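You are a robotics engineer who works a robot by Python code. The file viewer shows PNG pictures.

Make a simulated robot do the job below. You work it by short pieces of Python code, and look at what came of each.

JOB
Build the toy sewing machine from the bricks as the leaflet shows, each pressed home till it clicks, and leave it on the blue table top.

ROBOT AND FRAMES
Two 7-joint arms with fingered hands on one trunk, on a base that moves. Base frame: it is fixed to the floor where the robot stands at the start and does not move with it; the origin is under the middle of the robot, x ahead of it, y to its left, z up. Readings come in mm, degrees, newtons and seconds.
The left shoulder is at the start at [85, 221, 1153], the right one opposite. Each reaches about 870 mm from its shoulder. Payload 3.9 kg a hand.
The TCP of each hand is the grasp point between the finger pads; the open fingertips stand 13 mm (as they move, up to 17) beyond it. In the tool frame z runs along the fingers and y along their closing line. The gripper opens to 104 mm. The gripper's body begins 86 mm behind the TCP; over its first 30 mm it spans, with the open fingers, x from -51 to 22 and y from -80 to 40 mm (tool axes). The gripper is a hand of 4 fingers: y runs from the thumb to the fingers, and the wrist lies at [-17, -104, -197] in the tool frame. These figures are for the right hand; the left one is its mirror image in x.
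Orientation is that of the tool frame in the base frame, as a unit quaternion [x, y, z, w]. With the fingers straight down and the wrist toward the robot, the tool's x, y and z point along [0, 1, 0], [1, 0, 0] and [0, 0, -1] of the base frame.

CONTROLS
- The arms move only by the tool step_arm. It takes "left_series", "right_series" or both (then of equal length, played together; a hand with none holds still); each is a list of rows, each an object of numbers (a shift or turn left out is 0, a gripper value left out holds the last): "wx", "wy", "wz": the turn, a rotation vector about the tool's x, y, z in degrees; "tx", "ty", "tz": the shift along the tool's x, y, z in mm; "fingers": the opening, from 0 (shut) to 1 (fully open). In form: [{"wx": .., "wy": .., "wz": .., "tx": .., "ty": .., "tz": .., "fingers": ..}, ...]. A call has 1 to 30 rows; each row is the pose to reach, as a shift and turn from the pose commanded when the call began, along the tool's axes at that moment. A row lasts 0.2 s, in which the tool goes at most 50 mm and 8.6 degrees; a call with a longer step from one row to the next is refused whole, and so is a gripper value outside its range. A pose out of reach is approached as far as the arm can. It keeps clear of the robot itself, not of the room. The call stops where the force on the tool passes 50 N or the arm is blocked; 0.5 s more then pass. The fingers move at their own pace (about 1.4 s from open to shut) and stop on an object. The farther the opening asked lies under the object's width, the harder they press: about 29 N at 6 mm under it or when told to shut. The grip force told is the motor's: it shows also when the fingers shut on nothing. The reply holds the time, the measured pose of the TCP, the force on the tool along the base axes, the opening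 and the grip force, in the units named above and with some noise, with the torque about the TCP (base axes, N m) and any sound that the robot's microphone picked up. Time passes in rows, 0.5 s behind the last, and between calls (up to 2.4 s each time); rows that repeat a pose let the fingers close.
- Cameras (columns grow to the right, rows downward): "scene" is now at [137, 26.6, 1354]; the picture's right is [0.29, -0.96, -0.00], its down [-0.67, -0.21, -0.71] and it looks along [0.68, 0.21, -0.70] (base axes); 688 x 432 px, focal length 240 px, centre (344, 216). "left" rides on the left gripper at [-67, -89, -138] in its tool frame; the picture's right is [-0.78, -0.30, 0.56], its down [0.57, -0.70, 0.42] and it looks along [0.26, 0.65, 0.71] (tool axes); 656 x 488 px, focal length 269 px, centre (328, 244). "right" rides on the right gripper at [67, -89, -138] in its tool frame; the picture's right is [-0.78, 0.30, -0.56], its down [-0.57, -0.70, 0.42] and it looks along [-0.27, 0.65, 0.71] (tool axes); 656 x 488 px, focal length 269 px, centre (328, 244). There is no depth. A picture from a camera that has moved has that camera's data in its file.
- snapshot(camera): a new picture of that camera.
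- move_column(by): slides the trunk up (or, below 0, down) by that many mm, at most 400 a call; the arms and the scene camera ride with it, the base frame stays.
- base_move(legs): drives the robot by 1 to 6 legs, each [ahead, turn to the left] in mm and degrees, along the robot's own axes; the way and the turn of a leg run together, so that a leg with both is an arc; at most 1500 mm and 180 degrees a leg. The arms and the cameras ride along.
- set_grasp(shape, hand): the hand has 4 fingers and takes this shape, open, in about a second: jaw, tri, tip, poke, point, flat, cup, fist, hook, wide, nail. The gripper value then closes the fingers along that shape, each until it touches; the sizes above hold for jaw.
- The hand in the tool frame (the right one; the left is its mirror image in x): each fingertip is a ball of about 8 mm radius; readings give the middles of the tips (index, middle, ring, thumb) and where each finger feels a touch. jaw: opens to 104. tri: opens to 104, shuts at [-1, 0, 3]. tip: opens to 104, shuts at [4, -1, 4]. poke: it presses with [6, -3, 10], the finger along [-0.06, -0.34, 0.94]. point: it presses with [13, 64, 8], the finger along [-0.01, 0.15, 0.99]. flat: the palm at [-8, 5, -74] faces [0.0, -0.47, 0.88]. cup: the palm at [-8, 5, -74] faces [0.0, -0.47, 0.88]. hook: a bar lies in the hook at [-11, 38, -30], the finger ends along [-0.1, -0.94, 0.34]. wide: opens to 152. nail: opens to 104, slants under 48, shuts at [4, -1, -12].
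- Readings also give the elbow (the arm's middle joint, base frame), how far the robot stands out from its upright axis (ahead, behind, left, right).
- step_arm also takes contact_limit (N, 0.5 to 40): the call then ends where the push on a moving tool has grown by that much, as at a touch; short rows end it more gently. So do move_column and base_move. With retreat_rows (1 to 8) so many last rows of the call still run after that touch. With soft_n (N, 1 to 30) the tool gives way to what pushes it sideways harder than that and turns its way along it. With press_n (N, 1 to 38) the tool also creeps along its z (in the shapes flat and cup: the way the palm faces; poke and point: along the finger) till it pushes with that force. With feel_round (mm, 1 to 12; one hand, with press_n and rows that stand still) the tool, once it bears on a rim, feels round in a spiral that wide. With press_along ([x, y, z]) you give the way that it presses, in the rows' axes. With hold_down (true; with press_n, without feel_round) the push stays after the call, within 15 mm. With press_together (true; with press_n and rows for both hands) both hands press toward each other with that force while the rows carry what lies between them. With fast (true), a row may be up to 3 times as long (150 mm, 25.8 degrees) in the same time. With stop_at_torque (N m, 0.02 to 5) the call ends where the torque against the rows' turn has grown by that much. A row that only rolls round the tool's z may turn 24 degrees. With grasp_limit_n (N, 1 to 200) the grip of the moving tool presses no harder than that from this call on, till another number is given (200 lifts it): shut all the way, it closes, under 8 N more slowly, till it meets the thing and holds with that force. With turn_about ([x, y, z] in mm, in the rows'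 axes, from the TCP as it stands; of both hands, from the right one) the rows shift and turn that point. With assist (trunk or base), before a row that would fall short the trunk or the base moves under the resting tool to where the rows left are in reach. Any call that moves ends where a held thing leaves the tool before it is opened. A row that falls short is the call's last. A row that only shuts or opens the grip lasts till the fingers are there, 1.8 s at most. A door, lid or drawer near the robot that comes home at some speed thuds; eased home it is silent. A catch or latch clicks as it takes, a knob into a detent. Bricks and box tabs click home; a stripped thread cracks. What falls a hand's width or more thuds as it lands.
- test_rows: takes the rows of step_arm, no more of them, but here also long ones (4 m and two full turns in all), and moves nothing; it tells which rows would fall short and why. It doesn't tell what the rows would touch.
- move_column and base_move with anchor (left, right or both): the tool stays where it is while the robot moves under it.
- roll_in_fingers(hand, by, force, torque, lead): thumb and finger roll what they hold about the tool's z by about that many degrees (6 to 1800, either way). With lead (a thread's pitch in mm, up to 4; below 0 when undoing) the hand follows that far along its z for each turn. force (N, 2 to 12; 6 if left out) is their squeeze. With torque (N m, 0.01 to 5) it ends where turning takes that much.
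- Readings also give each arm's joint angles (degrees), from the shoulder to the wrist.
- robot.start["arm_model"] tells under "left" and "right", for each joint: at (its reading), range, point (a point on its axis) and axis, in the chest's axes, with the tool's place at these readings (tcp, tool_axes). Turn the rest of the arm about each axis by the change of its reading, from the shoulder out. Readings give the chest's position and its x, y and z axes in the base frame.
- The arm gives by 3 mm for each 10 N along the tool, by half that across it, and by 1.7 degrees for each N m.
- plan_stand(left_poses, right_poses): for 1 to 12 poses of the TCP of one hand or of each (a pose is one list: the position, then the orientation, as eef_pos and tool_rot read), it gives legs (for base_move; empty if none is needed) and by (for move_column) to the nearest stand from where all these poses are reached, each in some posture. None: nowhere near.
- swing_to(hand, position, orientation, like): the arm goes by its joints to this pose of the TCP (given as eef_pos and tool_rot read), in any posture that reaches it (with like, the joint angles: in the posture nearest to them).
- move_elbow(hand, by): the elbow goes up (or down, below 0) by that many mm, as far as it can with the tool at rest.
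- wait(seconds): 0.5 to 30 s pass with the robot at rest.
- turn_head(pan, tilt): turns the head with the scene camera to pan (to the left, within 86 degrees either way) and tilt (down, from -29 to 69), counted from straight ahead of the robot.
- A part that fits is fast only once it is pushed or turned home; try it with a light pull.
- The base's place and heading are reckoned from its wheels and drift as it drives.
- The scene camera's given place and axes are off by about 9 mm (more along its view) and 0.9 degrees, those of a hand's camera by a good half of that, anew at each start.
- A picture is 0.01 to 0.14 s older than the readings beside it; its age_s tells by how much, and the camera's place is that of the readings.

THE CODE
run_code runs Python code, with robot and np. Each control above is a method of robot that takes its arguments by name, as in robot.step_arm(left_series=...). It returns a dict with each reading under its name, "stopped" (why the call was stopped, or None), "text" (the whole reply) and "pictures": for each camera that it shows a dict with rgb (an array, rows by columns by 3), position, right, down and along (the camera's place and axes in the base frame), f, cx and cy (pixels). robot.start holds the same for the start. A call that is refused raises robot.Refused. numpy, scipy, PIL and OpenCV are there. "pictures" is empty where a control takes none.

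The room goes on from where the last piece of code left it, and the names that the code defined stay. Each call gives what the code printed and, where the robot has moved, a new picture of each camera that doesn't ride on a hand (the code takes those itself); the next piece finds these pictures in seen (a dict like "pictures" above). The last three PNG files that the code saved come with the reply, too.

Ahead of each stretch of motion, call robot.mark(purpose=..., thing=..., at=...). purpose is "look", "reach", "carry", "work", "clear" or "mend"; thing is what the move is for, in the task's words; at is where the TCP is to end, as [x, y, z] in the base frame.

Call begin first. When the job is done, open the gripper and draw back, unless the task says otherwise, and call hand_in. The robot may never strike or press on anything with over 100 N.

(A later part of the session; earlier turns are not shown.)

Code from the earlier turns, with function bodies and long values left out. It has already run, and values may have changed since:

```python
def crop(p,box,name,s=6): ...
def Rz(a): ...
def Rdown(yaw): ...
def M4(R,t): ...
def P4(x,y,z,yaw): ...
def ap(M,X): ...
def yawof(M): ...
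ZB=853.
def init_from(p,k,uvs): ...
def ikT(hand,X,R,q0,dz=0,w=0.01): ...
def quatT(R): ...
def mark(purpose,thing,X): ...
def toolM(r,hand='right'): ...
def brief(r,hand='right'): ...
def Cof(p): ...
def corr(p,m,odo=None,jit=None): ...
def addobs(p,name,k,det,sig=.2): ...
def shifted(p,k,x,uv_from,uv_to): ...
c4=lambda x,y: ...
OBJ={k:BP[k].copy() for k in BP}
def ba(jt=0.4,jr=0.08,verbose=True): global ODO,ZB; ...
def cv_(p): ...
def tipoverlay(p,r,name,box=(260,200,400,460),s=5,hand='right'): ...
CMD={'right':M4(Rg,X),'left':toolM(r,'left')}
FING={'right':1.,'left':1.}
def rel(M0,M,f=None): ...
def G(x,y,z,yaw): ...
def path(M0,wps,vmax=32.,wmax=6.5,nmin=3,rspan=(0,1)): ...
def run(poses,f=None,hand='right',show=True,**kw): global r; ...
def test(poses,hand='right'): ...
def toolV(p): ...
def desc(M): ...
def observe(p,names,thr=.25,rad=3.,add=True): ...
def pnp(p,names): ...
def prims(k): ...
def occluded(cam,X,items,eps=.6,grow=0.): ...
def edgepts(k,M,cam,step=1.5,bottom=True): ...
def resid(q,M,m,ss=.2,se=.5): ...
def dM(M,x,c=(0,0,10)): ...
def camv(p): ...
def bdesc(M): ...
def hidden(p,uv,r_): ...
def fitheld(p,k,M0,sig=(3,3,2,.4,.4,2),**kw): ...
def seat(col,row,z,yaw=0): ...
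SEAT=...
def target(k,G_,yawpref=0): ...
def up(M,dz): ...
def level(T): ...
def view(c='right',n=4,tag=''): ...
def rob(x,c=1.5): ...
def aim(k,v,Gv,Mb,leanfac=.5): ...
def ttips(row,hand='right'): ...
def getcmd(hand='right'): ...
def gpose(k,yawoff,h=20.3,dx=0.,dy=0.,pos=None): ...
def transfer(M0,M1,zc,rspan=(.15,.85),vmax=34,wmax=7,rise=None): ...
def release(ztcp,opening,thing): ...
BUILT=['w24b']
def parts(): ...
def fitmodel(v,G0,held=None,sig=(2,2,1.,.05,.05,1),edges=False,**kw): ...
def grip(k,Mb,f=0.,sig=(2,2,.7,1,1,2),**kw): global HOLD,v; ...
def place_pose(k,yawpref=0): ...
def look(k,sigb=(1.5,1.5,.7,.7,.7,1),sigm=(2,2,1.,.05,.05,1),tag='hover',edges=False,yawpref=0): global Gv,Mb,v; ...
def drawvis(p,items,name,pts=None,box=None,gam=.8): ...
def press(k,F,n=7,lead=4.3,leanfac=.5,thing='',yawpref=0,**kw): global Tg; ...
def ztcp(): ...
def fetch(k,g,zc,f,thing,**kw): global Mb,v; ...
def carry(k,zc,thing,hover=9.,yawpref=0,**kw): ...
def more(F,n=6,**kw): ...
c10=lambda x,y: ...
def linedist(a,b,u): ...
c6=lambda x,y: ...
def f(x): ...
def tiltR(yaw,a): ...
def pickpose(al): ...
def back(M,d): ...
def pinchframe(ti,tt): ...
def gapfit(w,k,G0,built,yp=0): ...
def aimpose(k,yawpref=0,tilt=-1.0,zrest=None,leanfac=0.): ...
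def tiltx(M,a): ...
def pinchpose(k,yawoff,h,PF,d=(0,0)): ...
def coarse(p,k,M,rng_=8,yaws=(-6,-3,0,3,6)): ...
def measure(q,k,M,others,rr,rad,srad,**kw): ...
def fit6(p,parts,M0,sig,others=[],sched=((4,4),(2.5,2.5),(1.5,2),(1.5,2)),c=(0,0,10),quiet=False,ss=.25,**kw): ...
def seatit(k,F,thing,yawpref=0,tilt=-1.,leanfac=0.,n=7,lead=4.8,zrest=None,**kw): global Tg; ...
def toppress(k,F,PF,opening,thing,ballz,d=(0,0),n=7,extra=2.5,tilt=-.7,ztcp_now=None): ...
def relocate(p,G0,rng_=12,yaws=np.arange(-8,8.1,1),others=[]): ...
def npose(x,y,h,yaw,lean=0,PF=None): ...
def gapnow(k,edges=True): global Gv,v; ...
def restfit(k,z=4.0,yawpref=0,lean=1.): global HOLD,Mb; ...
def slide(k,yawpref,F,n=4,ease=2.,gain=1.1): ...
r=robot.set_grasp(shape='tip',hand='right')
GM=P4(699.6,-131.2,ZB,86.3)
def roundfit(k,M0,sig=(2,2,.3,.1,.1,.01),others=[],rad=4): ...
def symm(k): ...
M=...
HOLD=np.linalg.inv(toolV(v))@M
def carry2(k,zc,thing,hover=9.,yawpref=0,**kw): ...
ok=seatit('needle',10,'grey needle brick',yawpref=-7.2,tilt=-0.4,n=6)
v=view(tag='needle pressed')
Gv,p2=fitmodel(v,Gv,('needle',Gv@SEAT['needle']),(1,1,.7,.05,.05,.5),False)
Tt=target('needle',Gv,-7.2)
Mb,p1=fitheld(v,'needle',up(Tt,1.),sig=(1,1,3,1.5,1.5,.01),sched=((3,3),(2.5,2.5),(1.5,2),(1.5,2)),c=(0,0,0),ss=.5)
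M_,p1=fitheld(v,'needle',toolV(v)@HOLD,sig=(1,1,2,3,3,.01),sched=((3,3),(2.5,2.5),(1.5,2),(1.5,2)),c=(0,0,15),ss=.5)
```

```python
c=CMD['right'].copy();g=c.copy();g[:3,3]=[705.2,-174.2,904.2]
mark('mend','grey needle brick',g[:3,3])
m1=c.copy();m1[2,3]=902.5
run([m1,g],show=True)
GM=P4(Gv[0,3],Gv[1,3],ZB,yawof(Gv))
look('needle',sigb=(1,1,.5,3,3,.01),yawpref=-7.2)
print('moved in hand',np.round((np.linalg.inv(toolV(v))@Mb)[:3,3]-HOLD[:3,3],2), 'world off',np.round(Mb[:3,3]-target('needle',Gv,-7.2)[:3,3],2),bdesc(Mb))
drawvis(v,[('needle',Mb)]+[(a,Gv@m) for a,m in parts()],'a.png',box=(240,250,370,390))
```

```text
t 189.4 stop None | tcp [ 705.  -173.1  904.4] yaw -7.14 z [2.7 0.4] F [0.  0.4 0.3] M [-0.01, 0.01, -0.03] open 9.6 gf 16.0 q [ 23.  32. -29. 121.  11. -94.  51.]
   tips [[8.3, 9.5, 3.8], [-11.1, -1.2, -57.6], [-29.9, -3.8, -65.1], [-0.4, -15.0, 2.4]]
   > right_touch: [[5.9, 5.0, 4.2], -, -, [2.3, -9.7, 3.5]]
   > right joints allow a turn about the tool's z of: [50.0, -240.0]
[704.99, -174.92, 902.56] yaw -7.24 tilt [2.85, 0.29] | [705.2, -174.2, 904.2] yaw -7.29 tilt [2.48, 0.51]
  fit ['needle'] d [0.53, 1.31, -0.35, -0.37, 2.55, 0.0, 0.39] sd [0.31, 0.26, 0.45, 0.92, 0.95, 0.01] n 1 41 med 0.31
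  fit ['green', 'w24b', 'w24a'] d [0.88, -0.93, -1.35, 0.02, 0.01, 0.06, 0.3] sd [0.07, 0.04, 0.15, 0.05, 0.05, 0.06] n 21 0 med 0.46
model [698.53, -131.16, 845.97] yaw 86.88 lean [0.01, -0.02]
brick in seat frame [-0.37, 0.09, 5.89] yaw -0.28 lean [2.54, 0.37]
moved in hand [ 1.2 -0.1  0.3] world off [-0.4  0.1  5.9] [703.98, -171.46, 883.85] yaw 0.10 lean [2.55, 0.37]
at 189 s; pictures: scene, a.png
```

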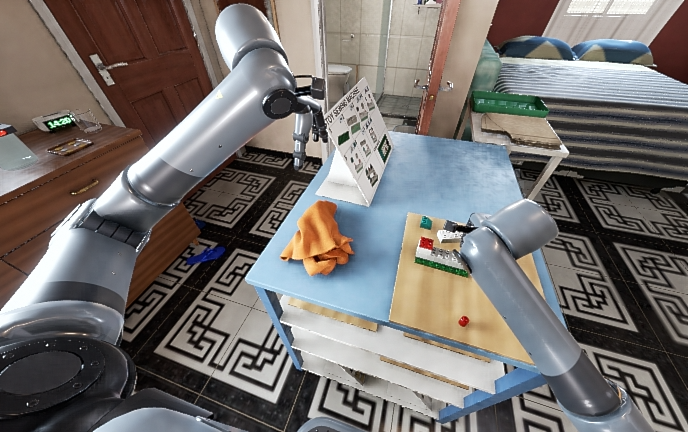

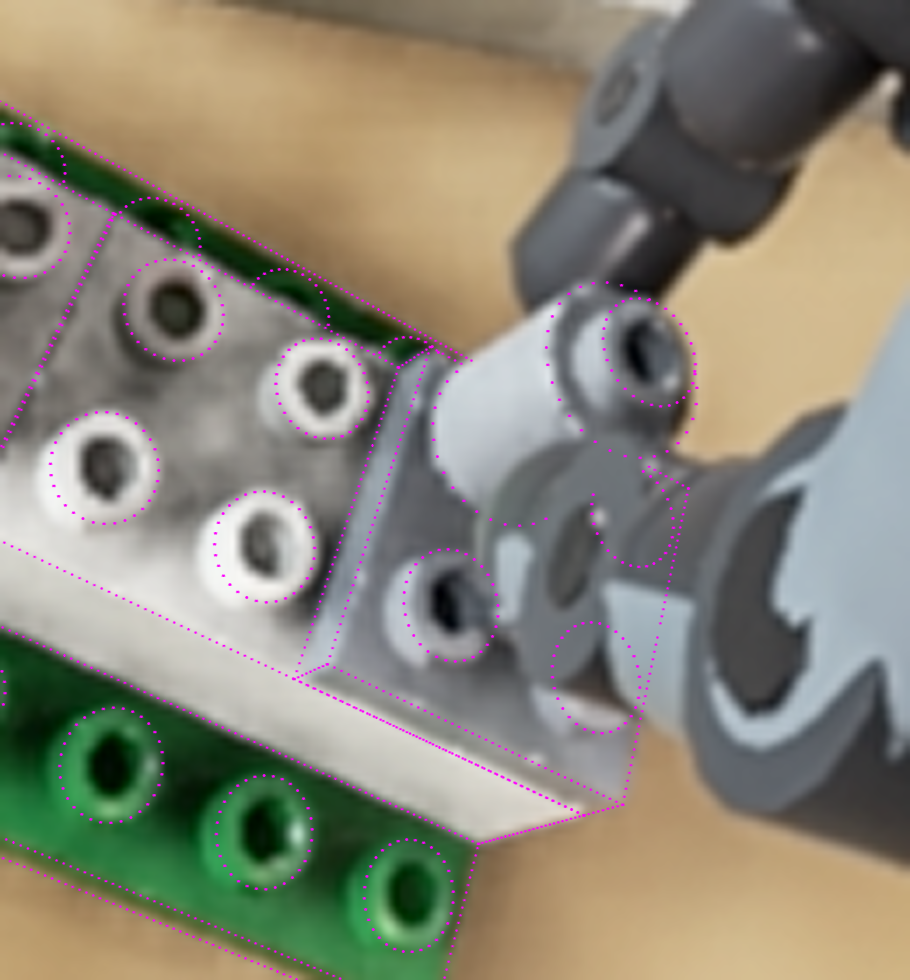

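```python
c=CMD['right'].copy()
pc=ap(np.linalg.inv(toolV(v)),Mb[:3,3])
g=dM(c,np.r_[0.2,-0.15,-1.2,0,-0.9,0],pc);print(desc(g))
mark('work','grey needle brick',g[:3,3]-[0,0,4.7])
run([g],show=False)
ok=more(11,6);print(ok)
v=view(tag='needle pressed');print(desc(toolV(v)))
Gv,p2=fitmodel(v,GM,('needle',GM@SEAT['needle']),(2,2,1.5,.05,.05,.5),False);print(bdesc(Gv))
Tt=target('needle',Gv,-7.2)
M_,p1=fitheld(v,'needle',toolV(v)@HOLD,sig=(1,1,1,3,3,.01),sched=((3,3),(2.5,2.5),(1.5,2),(1.5,2)),c=(0,0,15),ss=.5)
print('free',np.round(M_[:3,3]-Tt[:3,3],2),bdesc(M_))
drawvis(v,[('needle',Tt)]+[(a,Gv@m) for a,m in parts()],'a.png',p1,box=(240,250,370,390))
```

```text
[705.11, -174.35, 903.02] yaw -7.30 tilt [3.38, 0.51]
t 191.3 stop None | tcp [ 705.1 -174.6  900.1] yaw -7.07 z [3.7 0.6] F [-1.3  1.1 10.5] M [0.01, 0.05, 0.02] open 9.7 gf 15.9 q [ 22.  32. -30. 121.  10. -92.  51.]
   tips [[8.3, 9.5, 3.8], [-11.1, -1.2, -57.6], [-29.9, -3.8, -65.1], [0.5, -16.1, 2.4]]
   > right_touch: [[6.4, 4.2, 3.6], -, -, [1.7, -10.6, 1.3]]
   > right joints allow a turn about the tool's z of: [40.0, -240.0]
cmd [705.59, -174.12, 893.77] yaw -7.30 tilt [3.38, 0.5]
False
[705.09, -172.99, 898.8] yaw -7.13 tilt [3.68, 0.47]
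  fit ['green', 'w24b', 'w24a'] d [0.51, 0.82, -0.64, 0.01, 0.01, 0.17, 0.3] sd [0.07, 0.04, 0.14, 0.05, 0.05, 0.06] n 20 0 med 0.4
[698.17, -129.41, 846.68] yaw 87.00 lean [0.01, -0.01]
  fit ['needle'] d [0.81, 0.86, -0.44, -2.13, 0.24, -0.0, 0.36] sd [0.45, 0.37, 0.68, 0.89, 1.15, 0.01] n 1 44 med 0.25
free [ 0.9 -0.6  1.3] [705.01, -170.42, 879.99] yaw 0.26 lean [-0.59, 1.96]
at 191 s; pictures: scene, a.png
```

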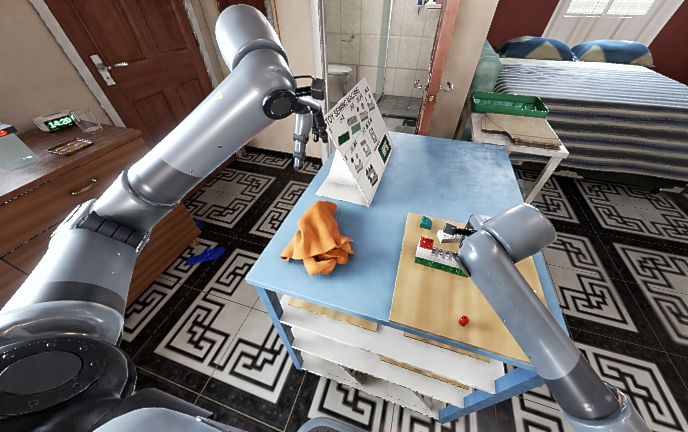

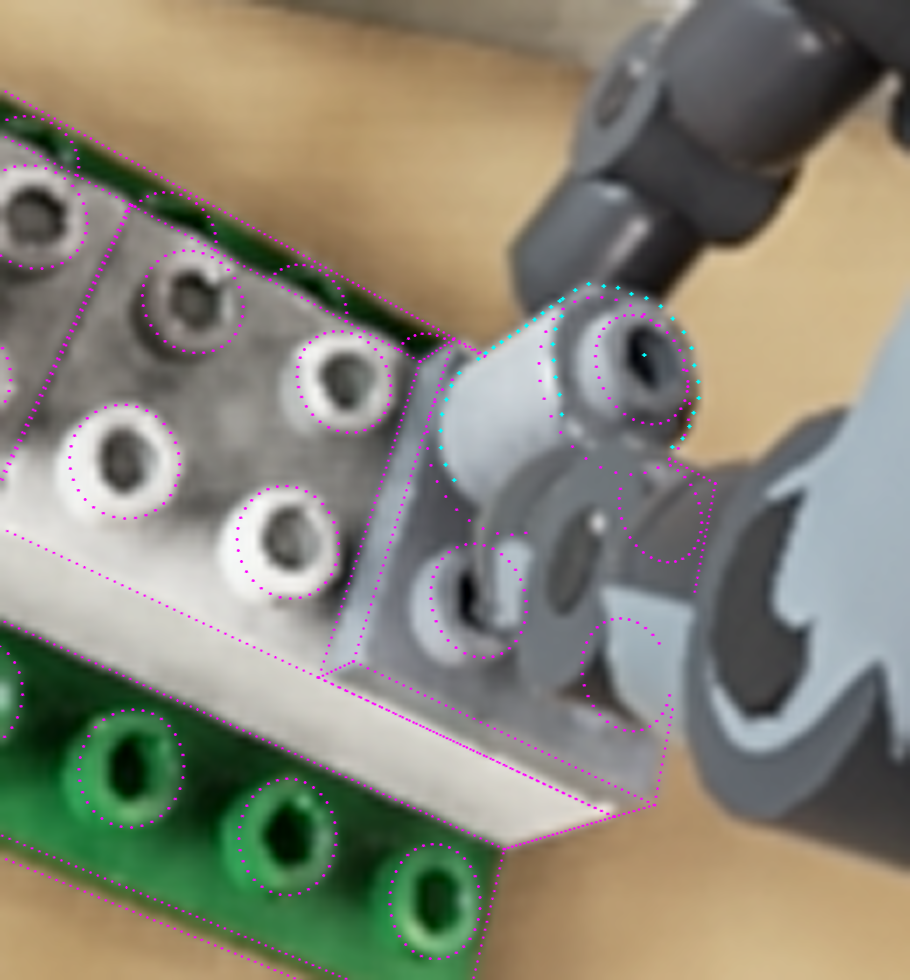

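```python
run([CMD['right']]*6,0.,press_n=17,grasp_limit_n=25);CMD['right']=getcmd();print(desc(CMD['right']),'click' in r['text'])
def chk(k,yp):
    global v,Gv,M_
    v=view(tag=k+' pressed');print(desc(toolV(v)))
    Gv,p2=fitmodel(v,GM,(k,GM@SEAT[k]),(2,2,1.5,.05,.05,.5),False);print(bdesc(Gv))
    Tt=target(k,Gv,yp)
    M_,p1=fitheld(v,k,toolV(v)@HOLD,sig=(1,1,1.5,3,3,.01),sched=((3,3),(2.5,2.5),(1.5,2),(1.5,2)),c=(0,0,15),ss=.5)
    print('free',np.round(M_[:3,3]-Tt[:3,3],2),bdesc(M_),'hand-held z',((toolV(v)@HOLD)[2,3]-Tt[2,3]).round(2))
    drawvis(v,[(k,Tt)]+[(a,Gv@m) for a,m in parts()],'a.png',p1,box=(240,250,370,390))
chk('needle',-7.2)
```

```text
t 192.7 stop None | tcp [ 704.8 -171.2  896.4] yaw -7.23 z [3.4 0.7] F [-2.7  3.4 16.3] M [0.07, 0.27, -0.1] open 8.4 gf 25.0 q [ 22.  32. -30. 121.  10. -92.  51.]
   tips [[6.6, 8.8, 4.2], [-11.1, -1.2, -57.6], [-29.9, -3.8, -65.1], [-2.6, -13.9, 2.6]]
   > right_touch: [[5.8, 4.9, 4.0], -, -, [-0.1, -12.6, 5.7]]
   > right joints allow a turn about the tool's z of: [40.0, -240.0]
[705.93, -174.12, 886.99] yaw -7.30 tilt [3.4, 0.48] False
[704.73, -171.98, 897.17] yaw -7.29 tilt [3.51, 0.66]
  fit ['green', 'w24b', 'w24a'] d [0.29, 0.78, 0.72, 0.01, 0.01, -0.54, 0.3] sd [0.07, 0.04, 0.14, 0.05, 0.05, 0.06] n 20 0 med 0.39
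[697.94, -129.46, 848.04] yaw 86.28 lean [0.01, -0.01]
  fit ['needle'] d [1.24, -0.15, -0.35, -6.41, 1.63, -0.0, 0.31] sd [0.52, 0.43, 0.8, 0.87, 1.15, 0.01] n 1 43 med 0.25
free [ 1.3 -1.6 -1.5] [704.66, -171.48, 878.54] yaw 0.06 lean [0.97, 6.04] hand-held z -1.23
at 193 s; pictures: scene, a.png
```

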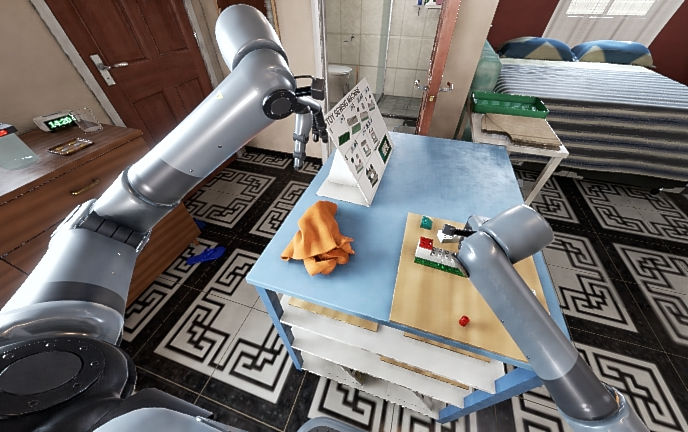

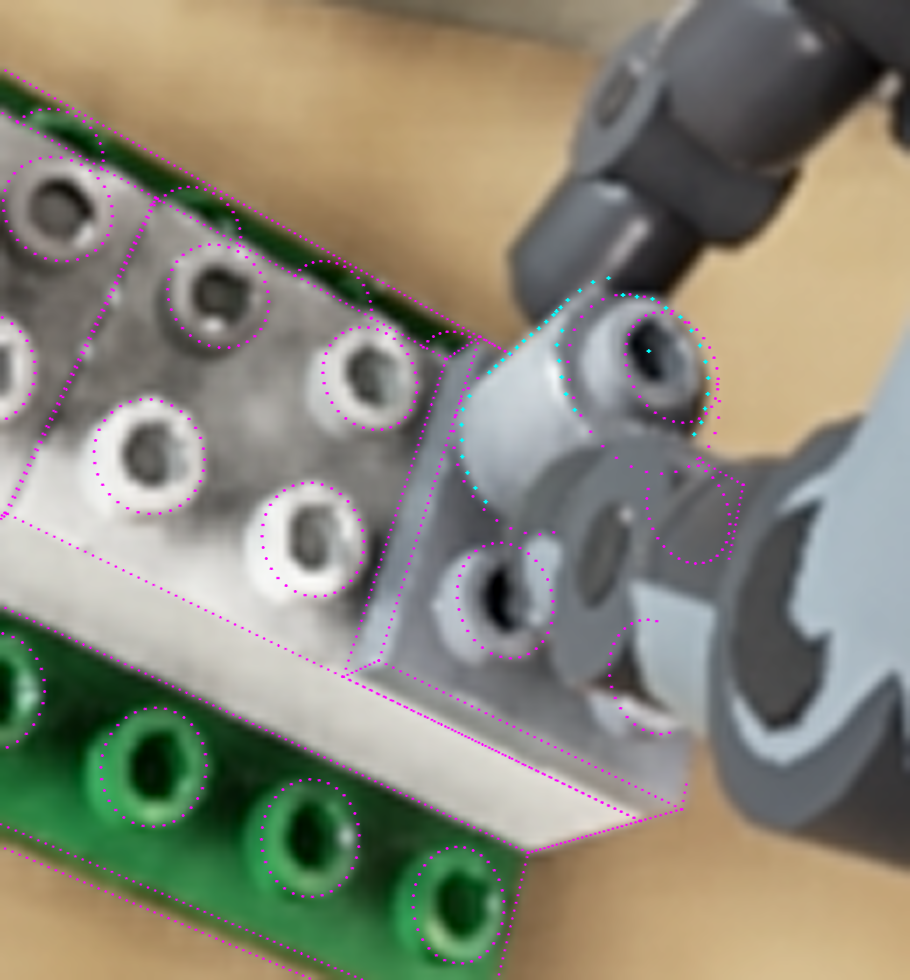

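```python
c=CMD['right'].copy();a=c.copy();a[:3,3]=[705.3,-174.3,893.];b=c.copy();b[:3,3]=[705.2,-174.3,898.5]
mark('clear','grey needle brick',b[:3,3])
run([a,b,b],[0,0,0.22])
v=view(tag='needle released');print(desc(toolV(v)))
Gv,p2=fitmodel(v,GM,('needle',GM@SEAT['needle']),(2,2,1.5,.05,.05,.5),False);print(bdesc(Gv))
Tt=target('needle',Gv,-7.2)
for sig in [(1,1,2,3,3,.01),(.1,.1,3,3,3,.01)]:
    M_,p1=fitheld(v,'needle',up(Tt,1),sig=sig,sched=((3,3),(2.5,2.5),(1.5,2),(1.5,2)),c=(0,0,0),ss=.5)
    print('free',np.round(M_[:3,3]-Tt[:3,3],2),bdesc(M_))
drawvis(v,[('needle',Tt)]+[(a,Gv@m) for a,m in parts()],'a.png',p1,box=(240,250,370,390))
```

```text
t 194.4 stop None | tcp [ 707.2 -174.3  898.2] yaw -7.22 z [3.2 0.6] F [ 0.   0.1 -0.5] M [0.04, -0.04, 0.01] open 23.3 gf 0.0 q [ 22.  32. -30. 121.  10. -93.  51.]
   tips [[8.5, 18.0, 4.1], [-10.5, -3.0, -46.8], [-29.9, -7.2, -55.1], [-0.1, -21.0, 2.7]]
   > right joints allow a turn about the tool's z of: [40.0, -240.0]
[705.55, -174.39, 899.77] yaw -7.34 tilt [3.23, 0.41]
  fit ['green', 'w24b', 'w24a'] d [-0.92, -2.16, 1.46, 0.01, 0.01, 2.2, 0.3] sd [0.07, 0.04, 0.15, 0.05, 0.05, 0.07] n 21 0 med 0.54
[696.73, -132.39, 848.78] yaw 89.02 lean [0.01, -0.01]
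  fit ['needle'] d [0.82, -1.17, -1.22, -4.17, 0.05, 0.0, 0.56] sd [0.53, 0.43, 0.83, 0.89, 0.92, 0.01] n 1 57 med 0.41
free [ 0.8 -1.2 -0.2] [704.87, -173.7, 880.55] yaw 0.02 lean [0.07, 4.15]
  fit ['needle'] d [-0.01, -0.06, 0.26, -2.95, -0.34, 0.0, 0.43] sd [0.1, 0.1, 0.43, 0.79, 0.78, 0.01] n 1 56 med 0.47
free [-0.  -0.1  1.3] [704.04, -172.58, 882.03] yaw 0.03 lean [-0.33, 2.94]
at 194 s; pictures: scene, a.png
```

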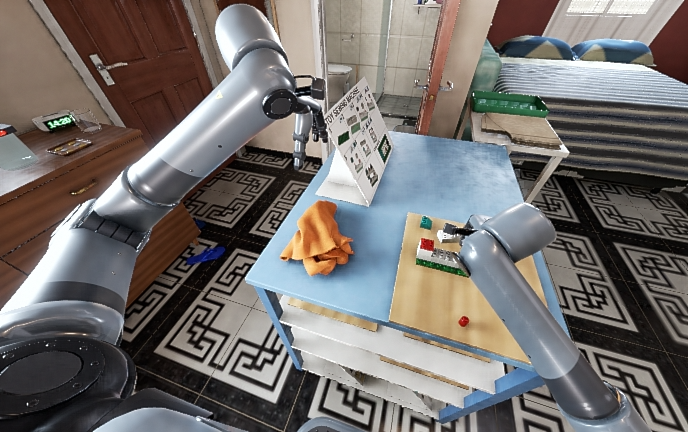

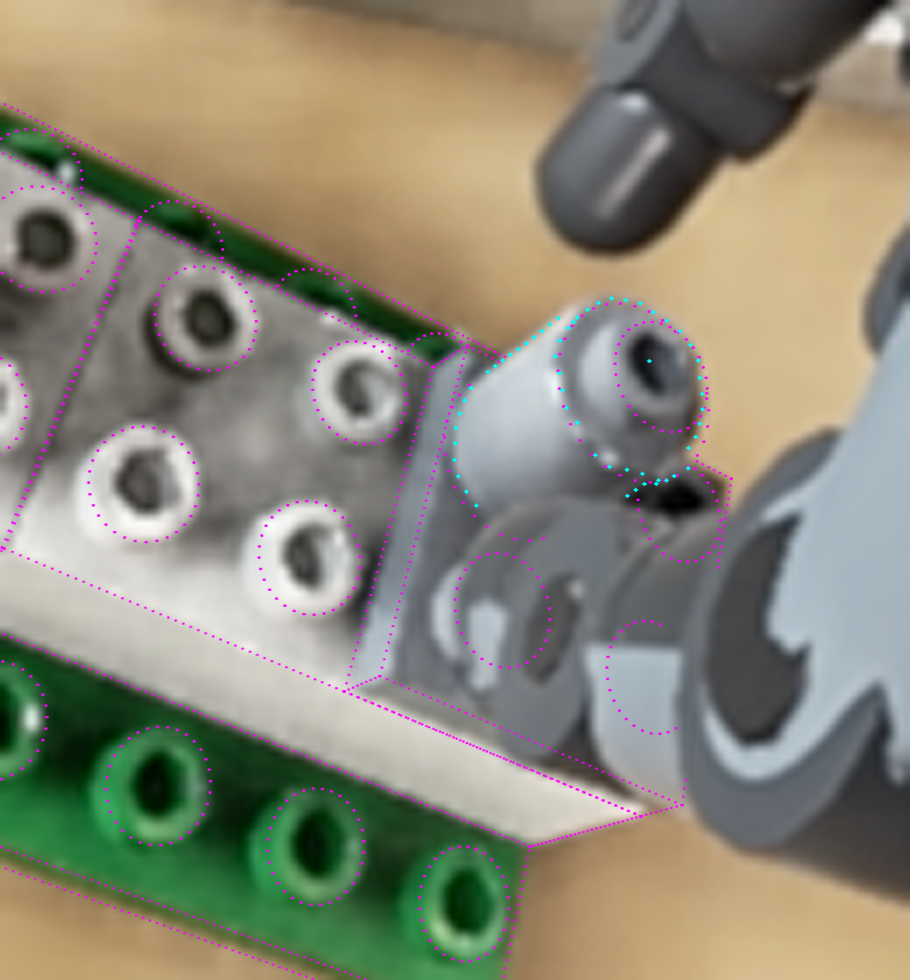

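```python
GM=P4(Gv[0,3],Gv[1,3],ZB,yawof(Gv))
def toppress(pt,tip,F,thing,clear=2.5,n=6,first=None,rad=8.):
    """bring the fingertip (tool coords) over pt (in the frame of the last view) and press down"""
    T=toolV(v);c=v['cmd'];w=ap(T,tip);d=np.r_[pt[:2]-w[:2],pt[2]+rad+clear-w[2]]
    g=c.copy();g[:3,3]+=d;mark('work',thing,g[:3,3]-[0,0,clear+1])
    p0=c[:3,3];ps=path(CMD['right'],[np.r_[p0[:2],g[2,3]-4],np.r_[p0[:2]*.6+g[:2,3]*.4,g[2,3]+2],g],vmax=14,nmin=3)
    print([p[:3,3].round(1).tolist() for p in ps]);run(ps,first,show=False)
    return more(F,n,press_along=(g[:3,:3].T@[0,0,-1.]).round(4).tolist())
ok=toppress(Tt[:3,3]+[0,0.2,24.5],[8.5,18,4.1],16,'grey needle brick');print(ok)
v=view(tag='needle top press')
Gv,p2=fitmodel(v,GM,('needle',GM@SEAT['needle']),(2,2,1.5,.05,.05,.5),False);print(bdesc(Gv))
Tt=target('needle',Gv,-7.2)
M_,p1=fitheld(v,'needle',up(Tt,.5),sig=(.1,.1,3,3,3,.01),sched=((3,3),(2.5,2.5),(1.5,2),(1.5,2)),c=(0,0,0),ss=.5);print(np.round(M_[:3,3]-Tt[:3,3],2),bdesc(M_))
drawvis(v,[('needle',Tt)]+[(a,Gv@m) for a,m in parts()],'a.png',p1,box=(220,230,370,390))
```

```text
[[705.2, -174.3, 906.3], [703.2, -174.7, 916.6], [691.5, -177.0, 919.3], [684.6, -178.4, 917.5]]
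t 197.2 stop None | tcp [ 685.7 -179.2  914.3] yaw -7.41 z [4.7 0.8] F [-1.  -2.5 16. ] M [0.11, -0.33, 0.01] open 23.2 gf 0.2 q [ 19.  32. -28. 126.   9. -94.  51.]
   tips [[8.3, 18.1, 4.2], [-11.0, -3.3, -45.1], [-29.3, -6.9, -54.6], [-0.1, -21.0, 2.7]]
   > right_touch: [[9.7, 18.3, 13.3], -, -, -]
   > right joints allow a turn about the tool's z of: [50.0, -240.0]
   > heard: click
cmd [684.98, -178.1, 904.45] yaw -7.28 tilt [3.38, 0.48]
True
  fit ['green', 'w24b', 'w24a'] d [-0.37, 0.88, -0.85, 0.01, 0.01, 0.16, 0.3] sd [0.09, 0.05, 0.17, 0.05, 0.05, 0.07] n 22 0 med 0.5
[696.36, -131.51, 846.47] yaw 89.18 lean [0.01, -0.01]
  fit ['needle'] d [0.01, -0.02, -0.02, 0.71, -0.52, 0.0, 0.4] sd [0.1, 0.09, 0.44, 0.76, 0.91, 0.01] n 0 62 med 0.31
[ 0.  -0.   0.5] [703.8, -171.65, 878.94] yaw 0.18 lean [-0.51, -0.73]
at 197 s; pictures: scene, a.png
```

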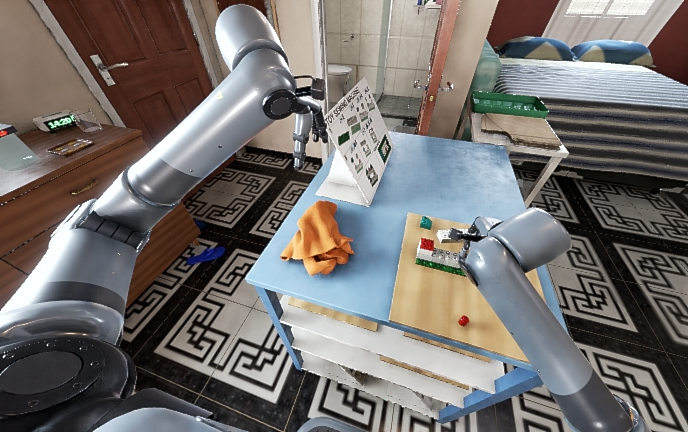

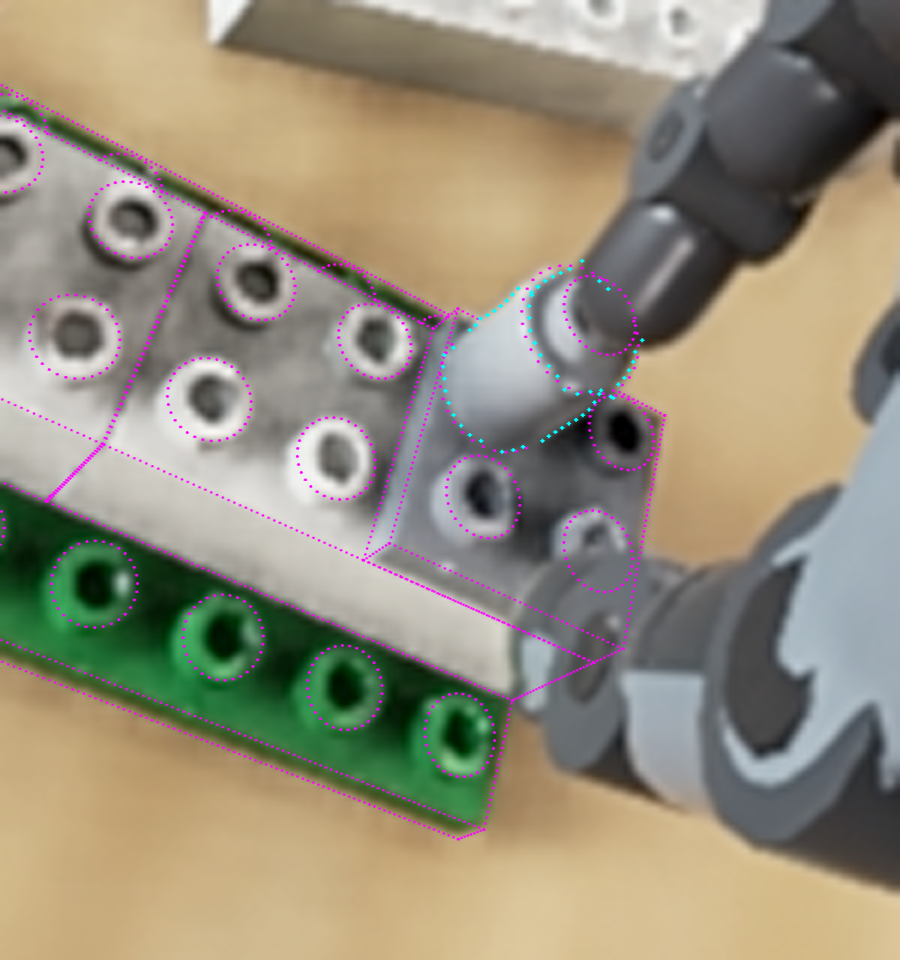

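```python
BUILT.append('needle');GM=P4(Gv[0,3],Gv[1,3],ZB,yawof(Gv))
g=gpose('w22b',0,h=19.8,dx=0,dy=.7);print(desc(g))
c=CMD['right'];p0=c[:3,3]
ab=up(g,48)
ps=path(c,[np.r_[p0[:2],922],np.r_[p0[:2]*.8+g[:2,3]*.2,932],ab],vmax=34,rspan=(.2,1))
print([p[:3,3].round().tolist() for p in ps]);test(ps)
mark('reach','white 2x2 brick',g[:3,3]);run(ps,show=False,grasp_limit_n=200)
r=robot.set_grasp(shape='tri',hand='right');FING['right']=1.;brief(r)
v=view(tag='over w22b')
Mb,p1=fitheld(v,'w22b',P4(*OBJ['w22b']),sig=(3,3,1,.1,.1,1.5));print(bdesc(Mb));drawvis(v,[('w22b',Mb)],'a.png',p1,box=(220,220,400,420))
```

```text
[644.4, -311.66, 867.12] yaw -1.85 tilt [0.0, 0.0]
[[685.0, -178.0, 918.0], [681.0, -191.0, 930.0], [672.0, -221.0, 932.0], [663.0, -250.0, 931.0], [655.0, -278.0, 927.0], [648.0, -300.0, 920.0], [644.0, -312.0, 915.0]]
every row is in reach
right fingertips at the last pose, as now bent (base frame): [[722.0, -96.0, 911.0], [707.0, -120.0, 961.0], [709.0, -139.0, 969.0], [687.0, -114.0, 912.0]]
t 200.0 stop None | tcp [ 644.9 -312.2  916.7] yaw -1.99 z [0.1 0.1] F [-0.4 -0.6 -0.6] M [-0.01, 0.01, -0.03] open 94.7 gf 0.0 q [  3.  40.  -4. 134.  28. -92.  32.]
   tips [[12.0, 55.6, 3.5], [-11.3, 55.7, 5.3], [-29.3, -6.9, -54.6], [-0.2, -58.8, 1.5]]
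  fit ['w22b'] d [1.74, -0.48, -1.12, 0.01, -0.03, 0.18, 0.3] sd [0.27, 0.24, 0.63, 0.1, 0.1, 0.27] n 4 144 med 0.16
[645.44, -312.11, 846.2] yaw -1.67 lean [-0.03, -0.01]
at 200 s; pictures: scene, a.png
```

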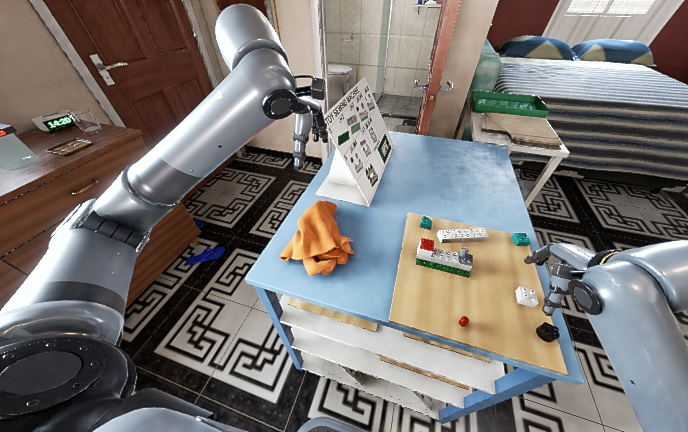

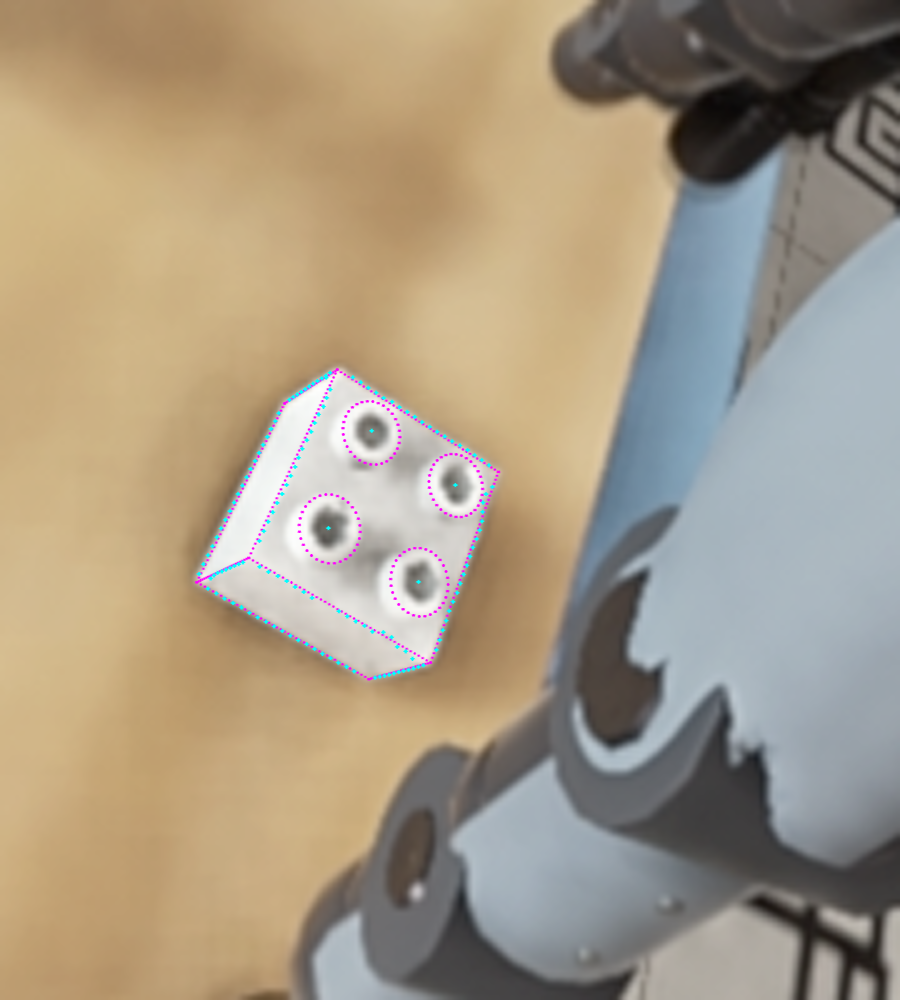

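```python
def descend(k,yawoff,h,dx,dy,f,thing,n=5):
    """from the last view: go down to the grasp pose, relative to the brick as seen"""
    yaw=yawof(Mb)+yawoff;gw=G(*(Mb[:3,3]+[0,0,h]+Rdown(yaw)@[dx,dy,0]),yaw)
    T=toolV(v);c=v['cmd'];g=G(*(gw[:3,3]-T[:3,3]+c[:3,3]),yaw+tyaw(c)-tyaw(T));g[2,3]=(g[2,3]+ZB+h)/2;print(desc(g))
    ps=path(CMD['right'],[g],vmax=18,nmin=n,rspan=(0,.7));mark('reach',thing,g[:3,3]);run(ps,f)
def tyaw(M): return np.degrees(np.arctan2(M[1,1],M[0,1]))
descend('w22b',0,19.5,0,.7,.42,'white 2x2 brick')
v=view(tag='at w22b');Mb,p1=fitheld(v,'w22b',Mb,sig=(2,2,1.2,.1,.1,1));print('in tool',bdesc(np.linalg.inv(toolV(v))@Mb))
drawvis(v,[('w22b',Mb)],'a.png',p1,box=(260,215,400,385))
```

```text
[646.28, -313.32, 865.59] yaw -1.46 tilt [0.0, 0.0]
t 201.8 stop None | tcp [ 645.1 -313.9  865.3] yaw -1.57 z [0. 0.] F [-0.8 -0.5  0. ] M [-0.03, 0.01, 0.02] open 40.8 gf 0.1 q [ -2.  39.  -7. 130.  24. -83.  30.]
   tips [[8.9, 27.8, 4.5], [-11.2, 28.5, 3.1], [-29.3, -6.9, -54.6], [0.1, -26.6, 2.5]]
   > right joints allow a turn about the tool's z of: [60.0, -220.0]
  fit ['w22b'] d [1.53, 0.21, -0.9, -0.01, -0.01, 0.29, 0.38] sd [0.3, 0.24, 0.51, 0.1, 0.1, 0.25] n 4 112 med 0.15
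in tool [1.41, 1.69, 19.43] yaw 89.84 lean [-0.09, -0.01]
at 202 s; pictures: scene, a.png
```

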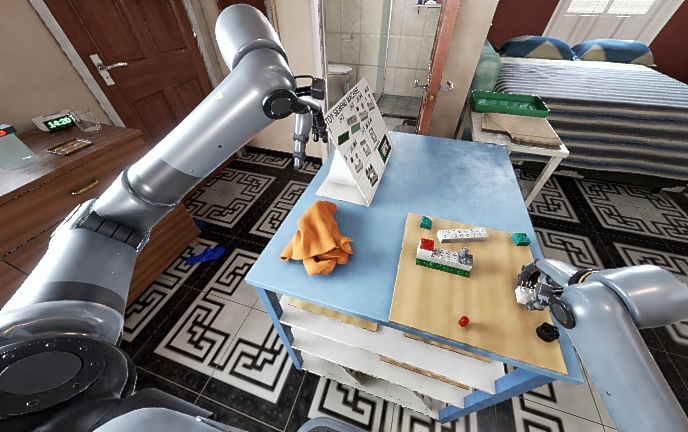

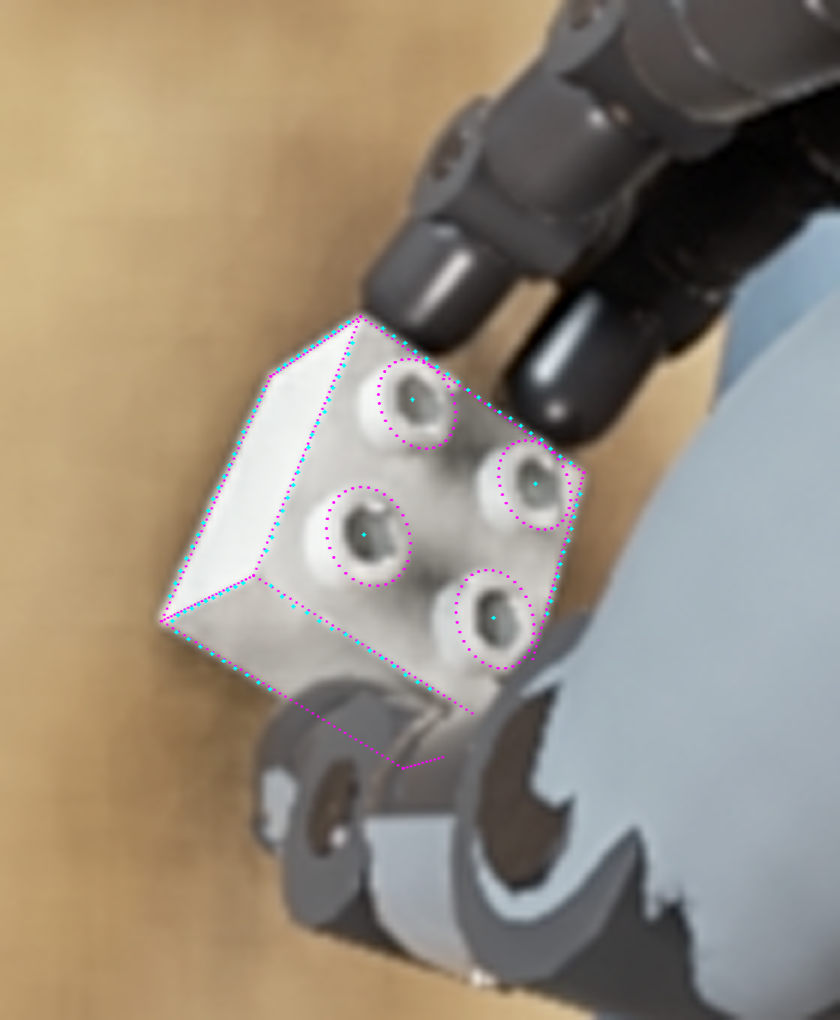

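```python
g=CMD['right']@M4(np.eye(3),[1.9,1.3,0]);run([g,g],[.42,0.])
v=view(tag='grip w22b');M,p1=fitheld(v,'w22b',Mb,sig=(2,2,1,.5,.5,2));HOLD=np.linalg.inv(toolV(v))@M;print('in tool',bdesc(HOLD))
drawvis(v,[('w22b',M)],'b.png',p1,box=(260,215,400,385))
print(desc(place_pose('w22b',0)))
```

```text
t 203.1 stop None | tcp [ 647.1 -312.1  866.2] yaw -1.57 z [0. 0.] F [ 0.1 -0.1  0.4] M [-0.01, -0.01, -0.01] open 24.0 gf 29.4 q [ -1.  39.  -7. 130.  24. -83.  30.]
   tips [[7.7, 18.1, 4.8], [-11.2, 19.7, 3.8], [-30.1, -6.9, -55.7], [0.3, -21.9, 3.3]]
   > right_touch: [[7.8, 15.5, 2.9], [-11.0, 14.3, 3.8], -, [-0.6, -17.0, 2.5]]
   > right joints allow a turn about the tool's z of: [60.0, -230.0]
  fit ['w22b'] d [1.06, -0.72, -0.08, -0.44, 0.18, 1.92, 0.28] sd [0.32, 0.25, 0.51, 0.33, 0.36, 0.31] n 4 92 med 0.2
in tool [-0.81, 0.58, 19.95] yaw 87.91 lean [0.38, 0.19]
[696.43, -82.81, 918.48] yaw -2.91 tilt [0.0, 0.0]
at 203 s; pictures: scene, b.png
```

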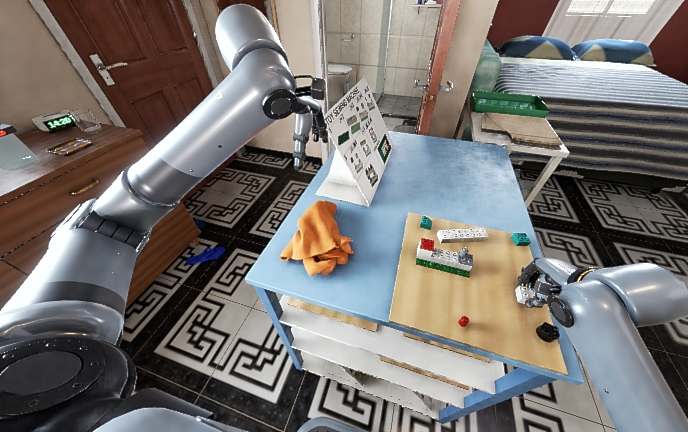

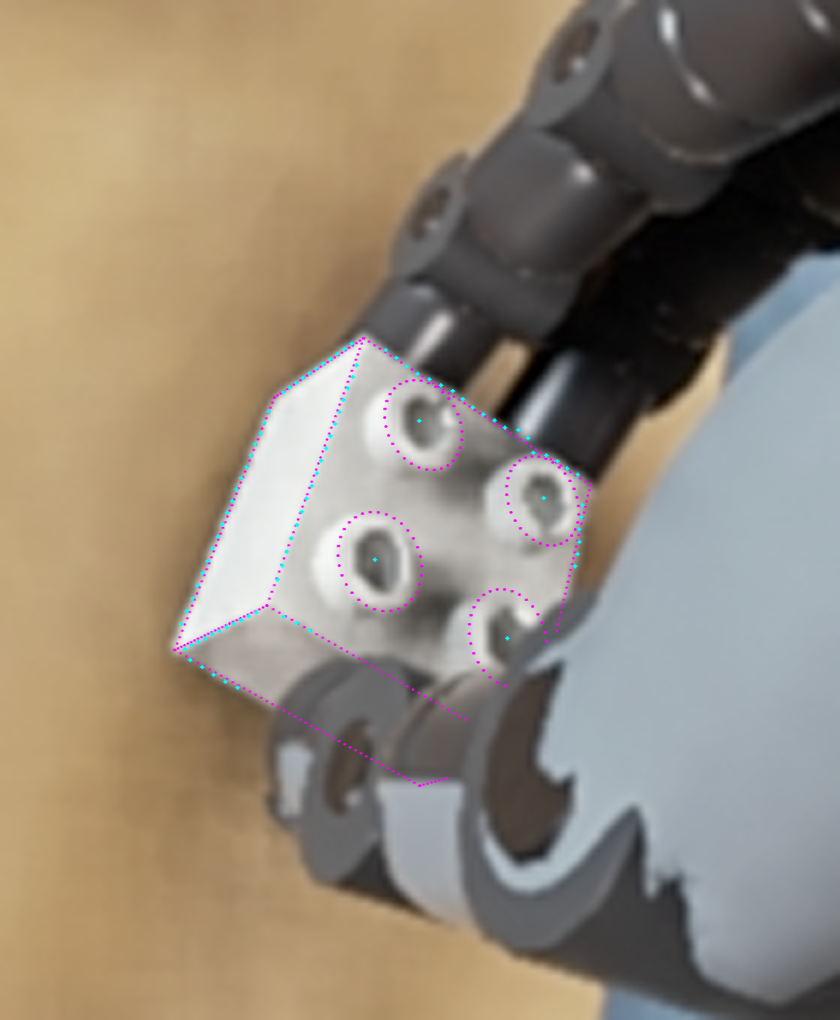

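```python
carry('w22b',940,'white 2x2 brick',hover=8.,yawpref=0)
```

```text
hover [696.43, -82.81, 926.48] yaw -2.91 tilt [0.0, 0.0]
13 every row is in reach [[648, -311, 877], [648, -311, 894], [648, -311, 913], [651, -294, 934], [657, -267, 940], [663, -239, 940], [670, -208, 940], [676, -176, 940], [683, -147, 940], [688, -121, 940], [694, -95, 939], [696, -83, 935], [696, -83, 926]]
t 206.1 stop None | tcp [698.1 -83.5 927.2] yaw -2.88 z [-0.1  0.1] F [-0.2  0.7 -0.1] M [-0.03, -0.0, 0.0] open 20.6 gf 29.3 q [  34.   24.  -38.  117.   13. -102.   55.]
   tips [[9.9, 20.0, 5.3], [-11.2, 19.7, 3.8], [-30.3, -4.5, -65.2], [0.3, -21.9, 3.3]]
   > right_touch: [[7.9, 15.3, 5.6], [-11.3, 15.4, 4.5], -, [-0.2, -16.5, 2.3]]
   > right joints allow a turn about the tool's z of: [20.0, -240.0]
[697.63, -82.89, 926.44] yaw -2.84 tilt [0.05, -0.14] | [696.43, -82.81, 926.48] yaw -2.91 tilt [0.0, 0.0]
  fit ['w22b'] d [0.66, -0.05, -0.42, -0.44, 0.65, -0.21, 0.38] sd [0.29, 0.23, 0.44, 0.38, 0.43, 0.29] n 4 94 med 0.38
  fit ['green', 'w24b', 'w24a'] d [0.9, 0.1, 1.42, -0.01, 0.0, 0.08, 0.3] sd [0.13, 0.27, 0.43, 0.05, 0.05, 0.1] n 8 0 med 0.23
model [697.26, -131.41, 848.74] yaw 89.26 lean [0.0, 0.01]
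brick in seat frame [0.87, -0.48, 6.14] yaw -0.23 lean [0.8, 0.95]
at 206 s; pictures: scene, a.png
```

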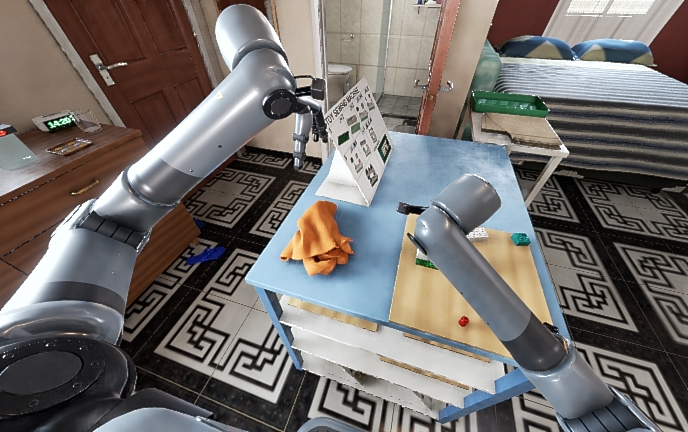

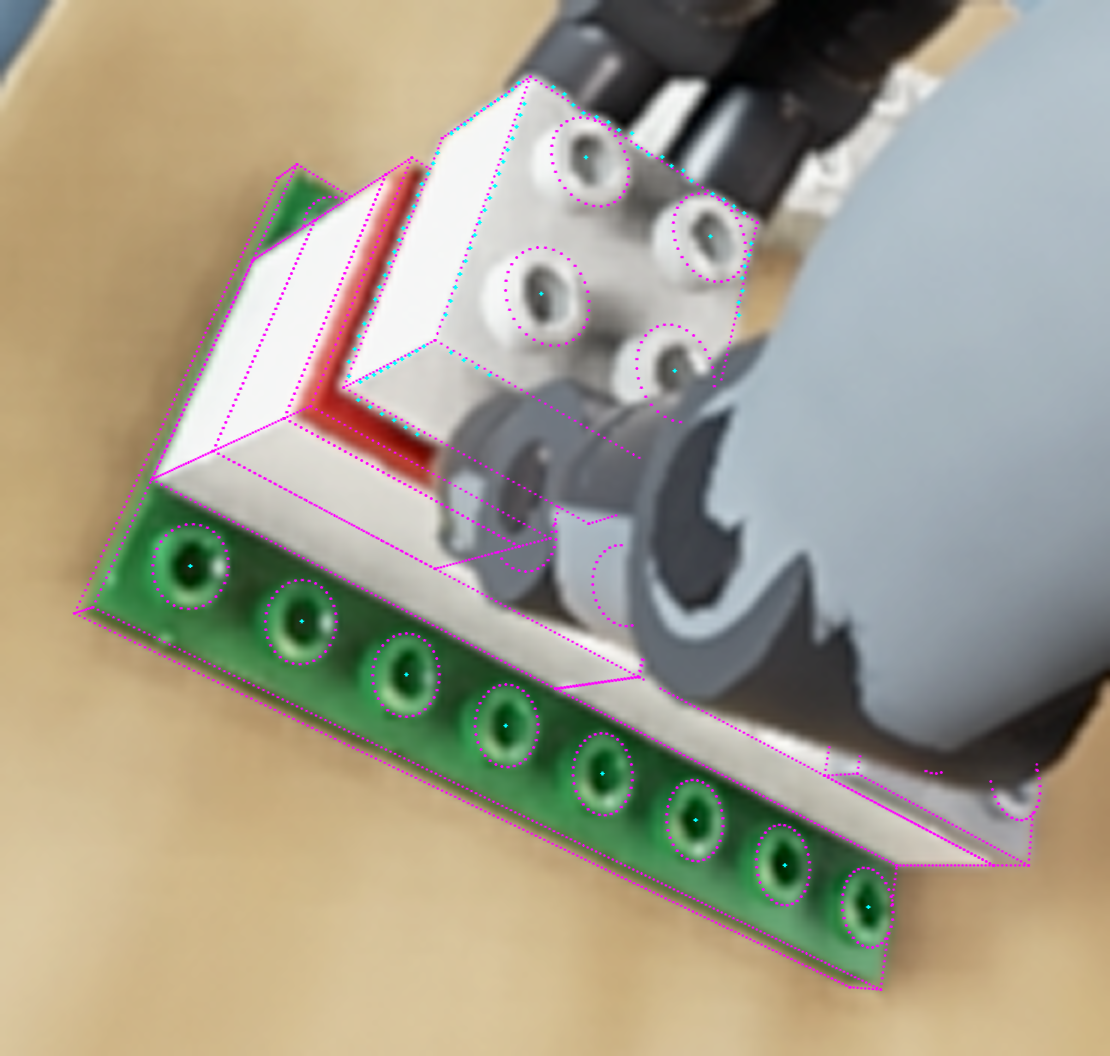

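```python
G1=Gv.copy()
G2,p2=fitmodel(v,GM,('w22b',Mb),(2,2,1.5,.05,.05,1),True);print(bdesc(G2))
for Gx in (G1,G2):
    Tt=target('w22b',Gx,0);print('world off',np.round(Mb[:3,3]-Tt[:3,3],2),round(yawof(Mb)-yawof(Tt),2))
drawvis(v,[('w22b',Mb)]+[(a,G2@m) for a,m in parts()],'a.png',np.vstack([p1[:0],p2]),box=(250,270,350,390))
```

```text
fit ['green', 'w24b', 'w24a'] d [1.2, -0.73, 0.73, 0.04, 0.03, 0.03, 0.3] sd [0.07, 0.1, 0.23, 0.05, 0.05, 0.04] n 8 537 med 0.23
[697.56, -132.24, 848.05] yaw 89.21 lean [0.03, -0.04]
world off [ 0.9 -0.5  6.1] -0.23
world off [0.5 0.4 6.8] -0.18
at 206 s; pictures: a.png
```

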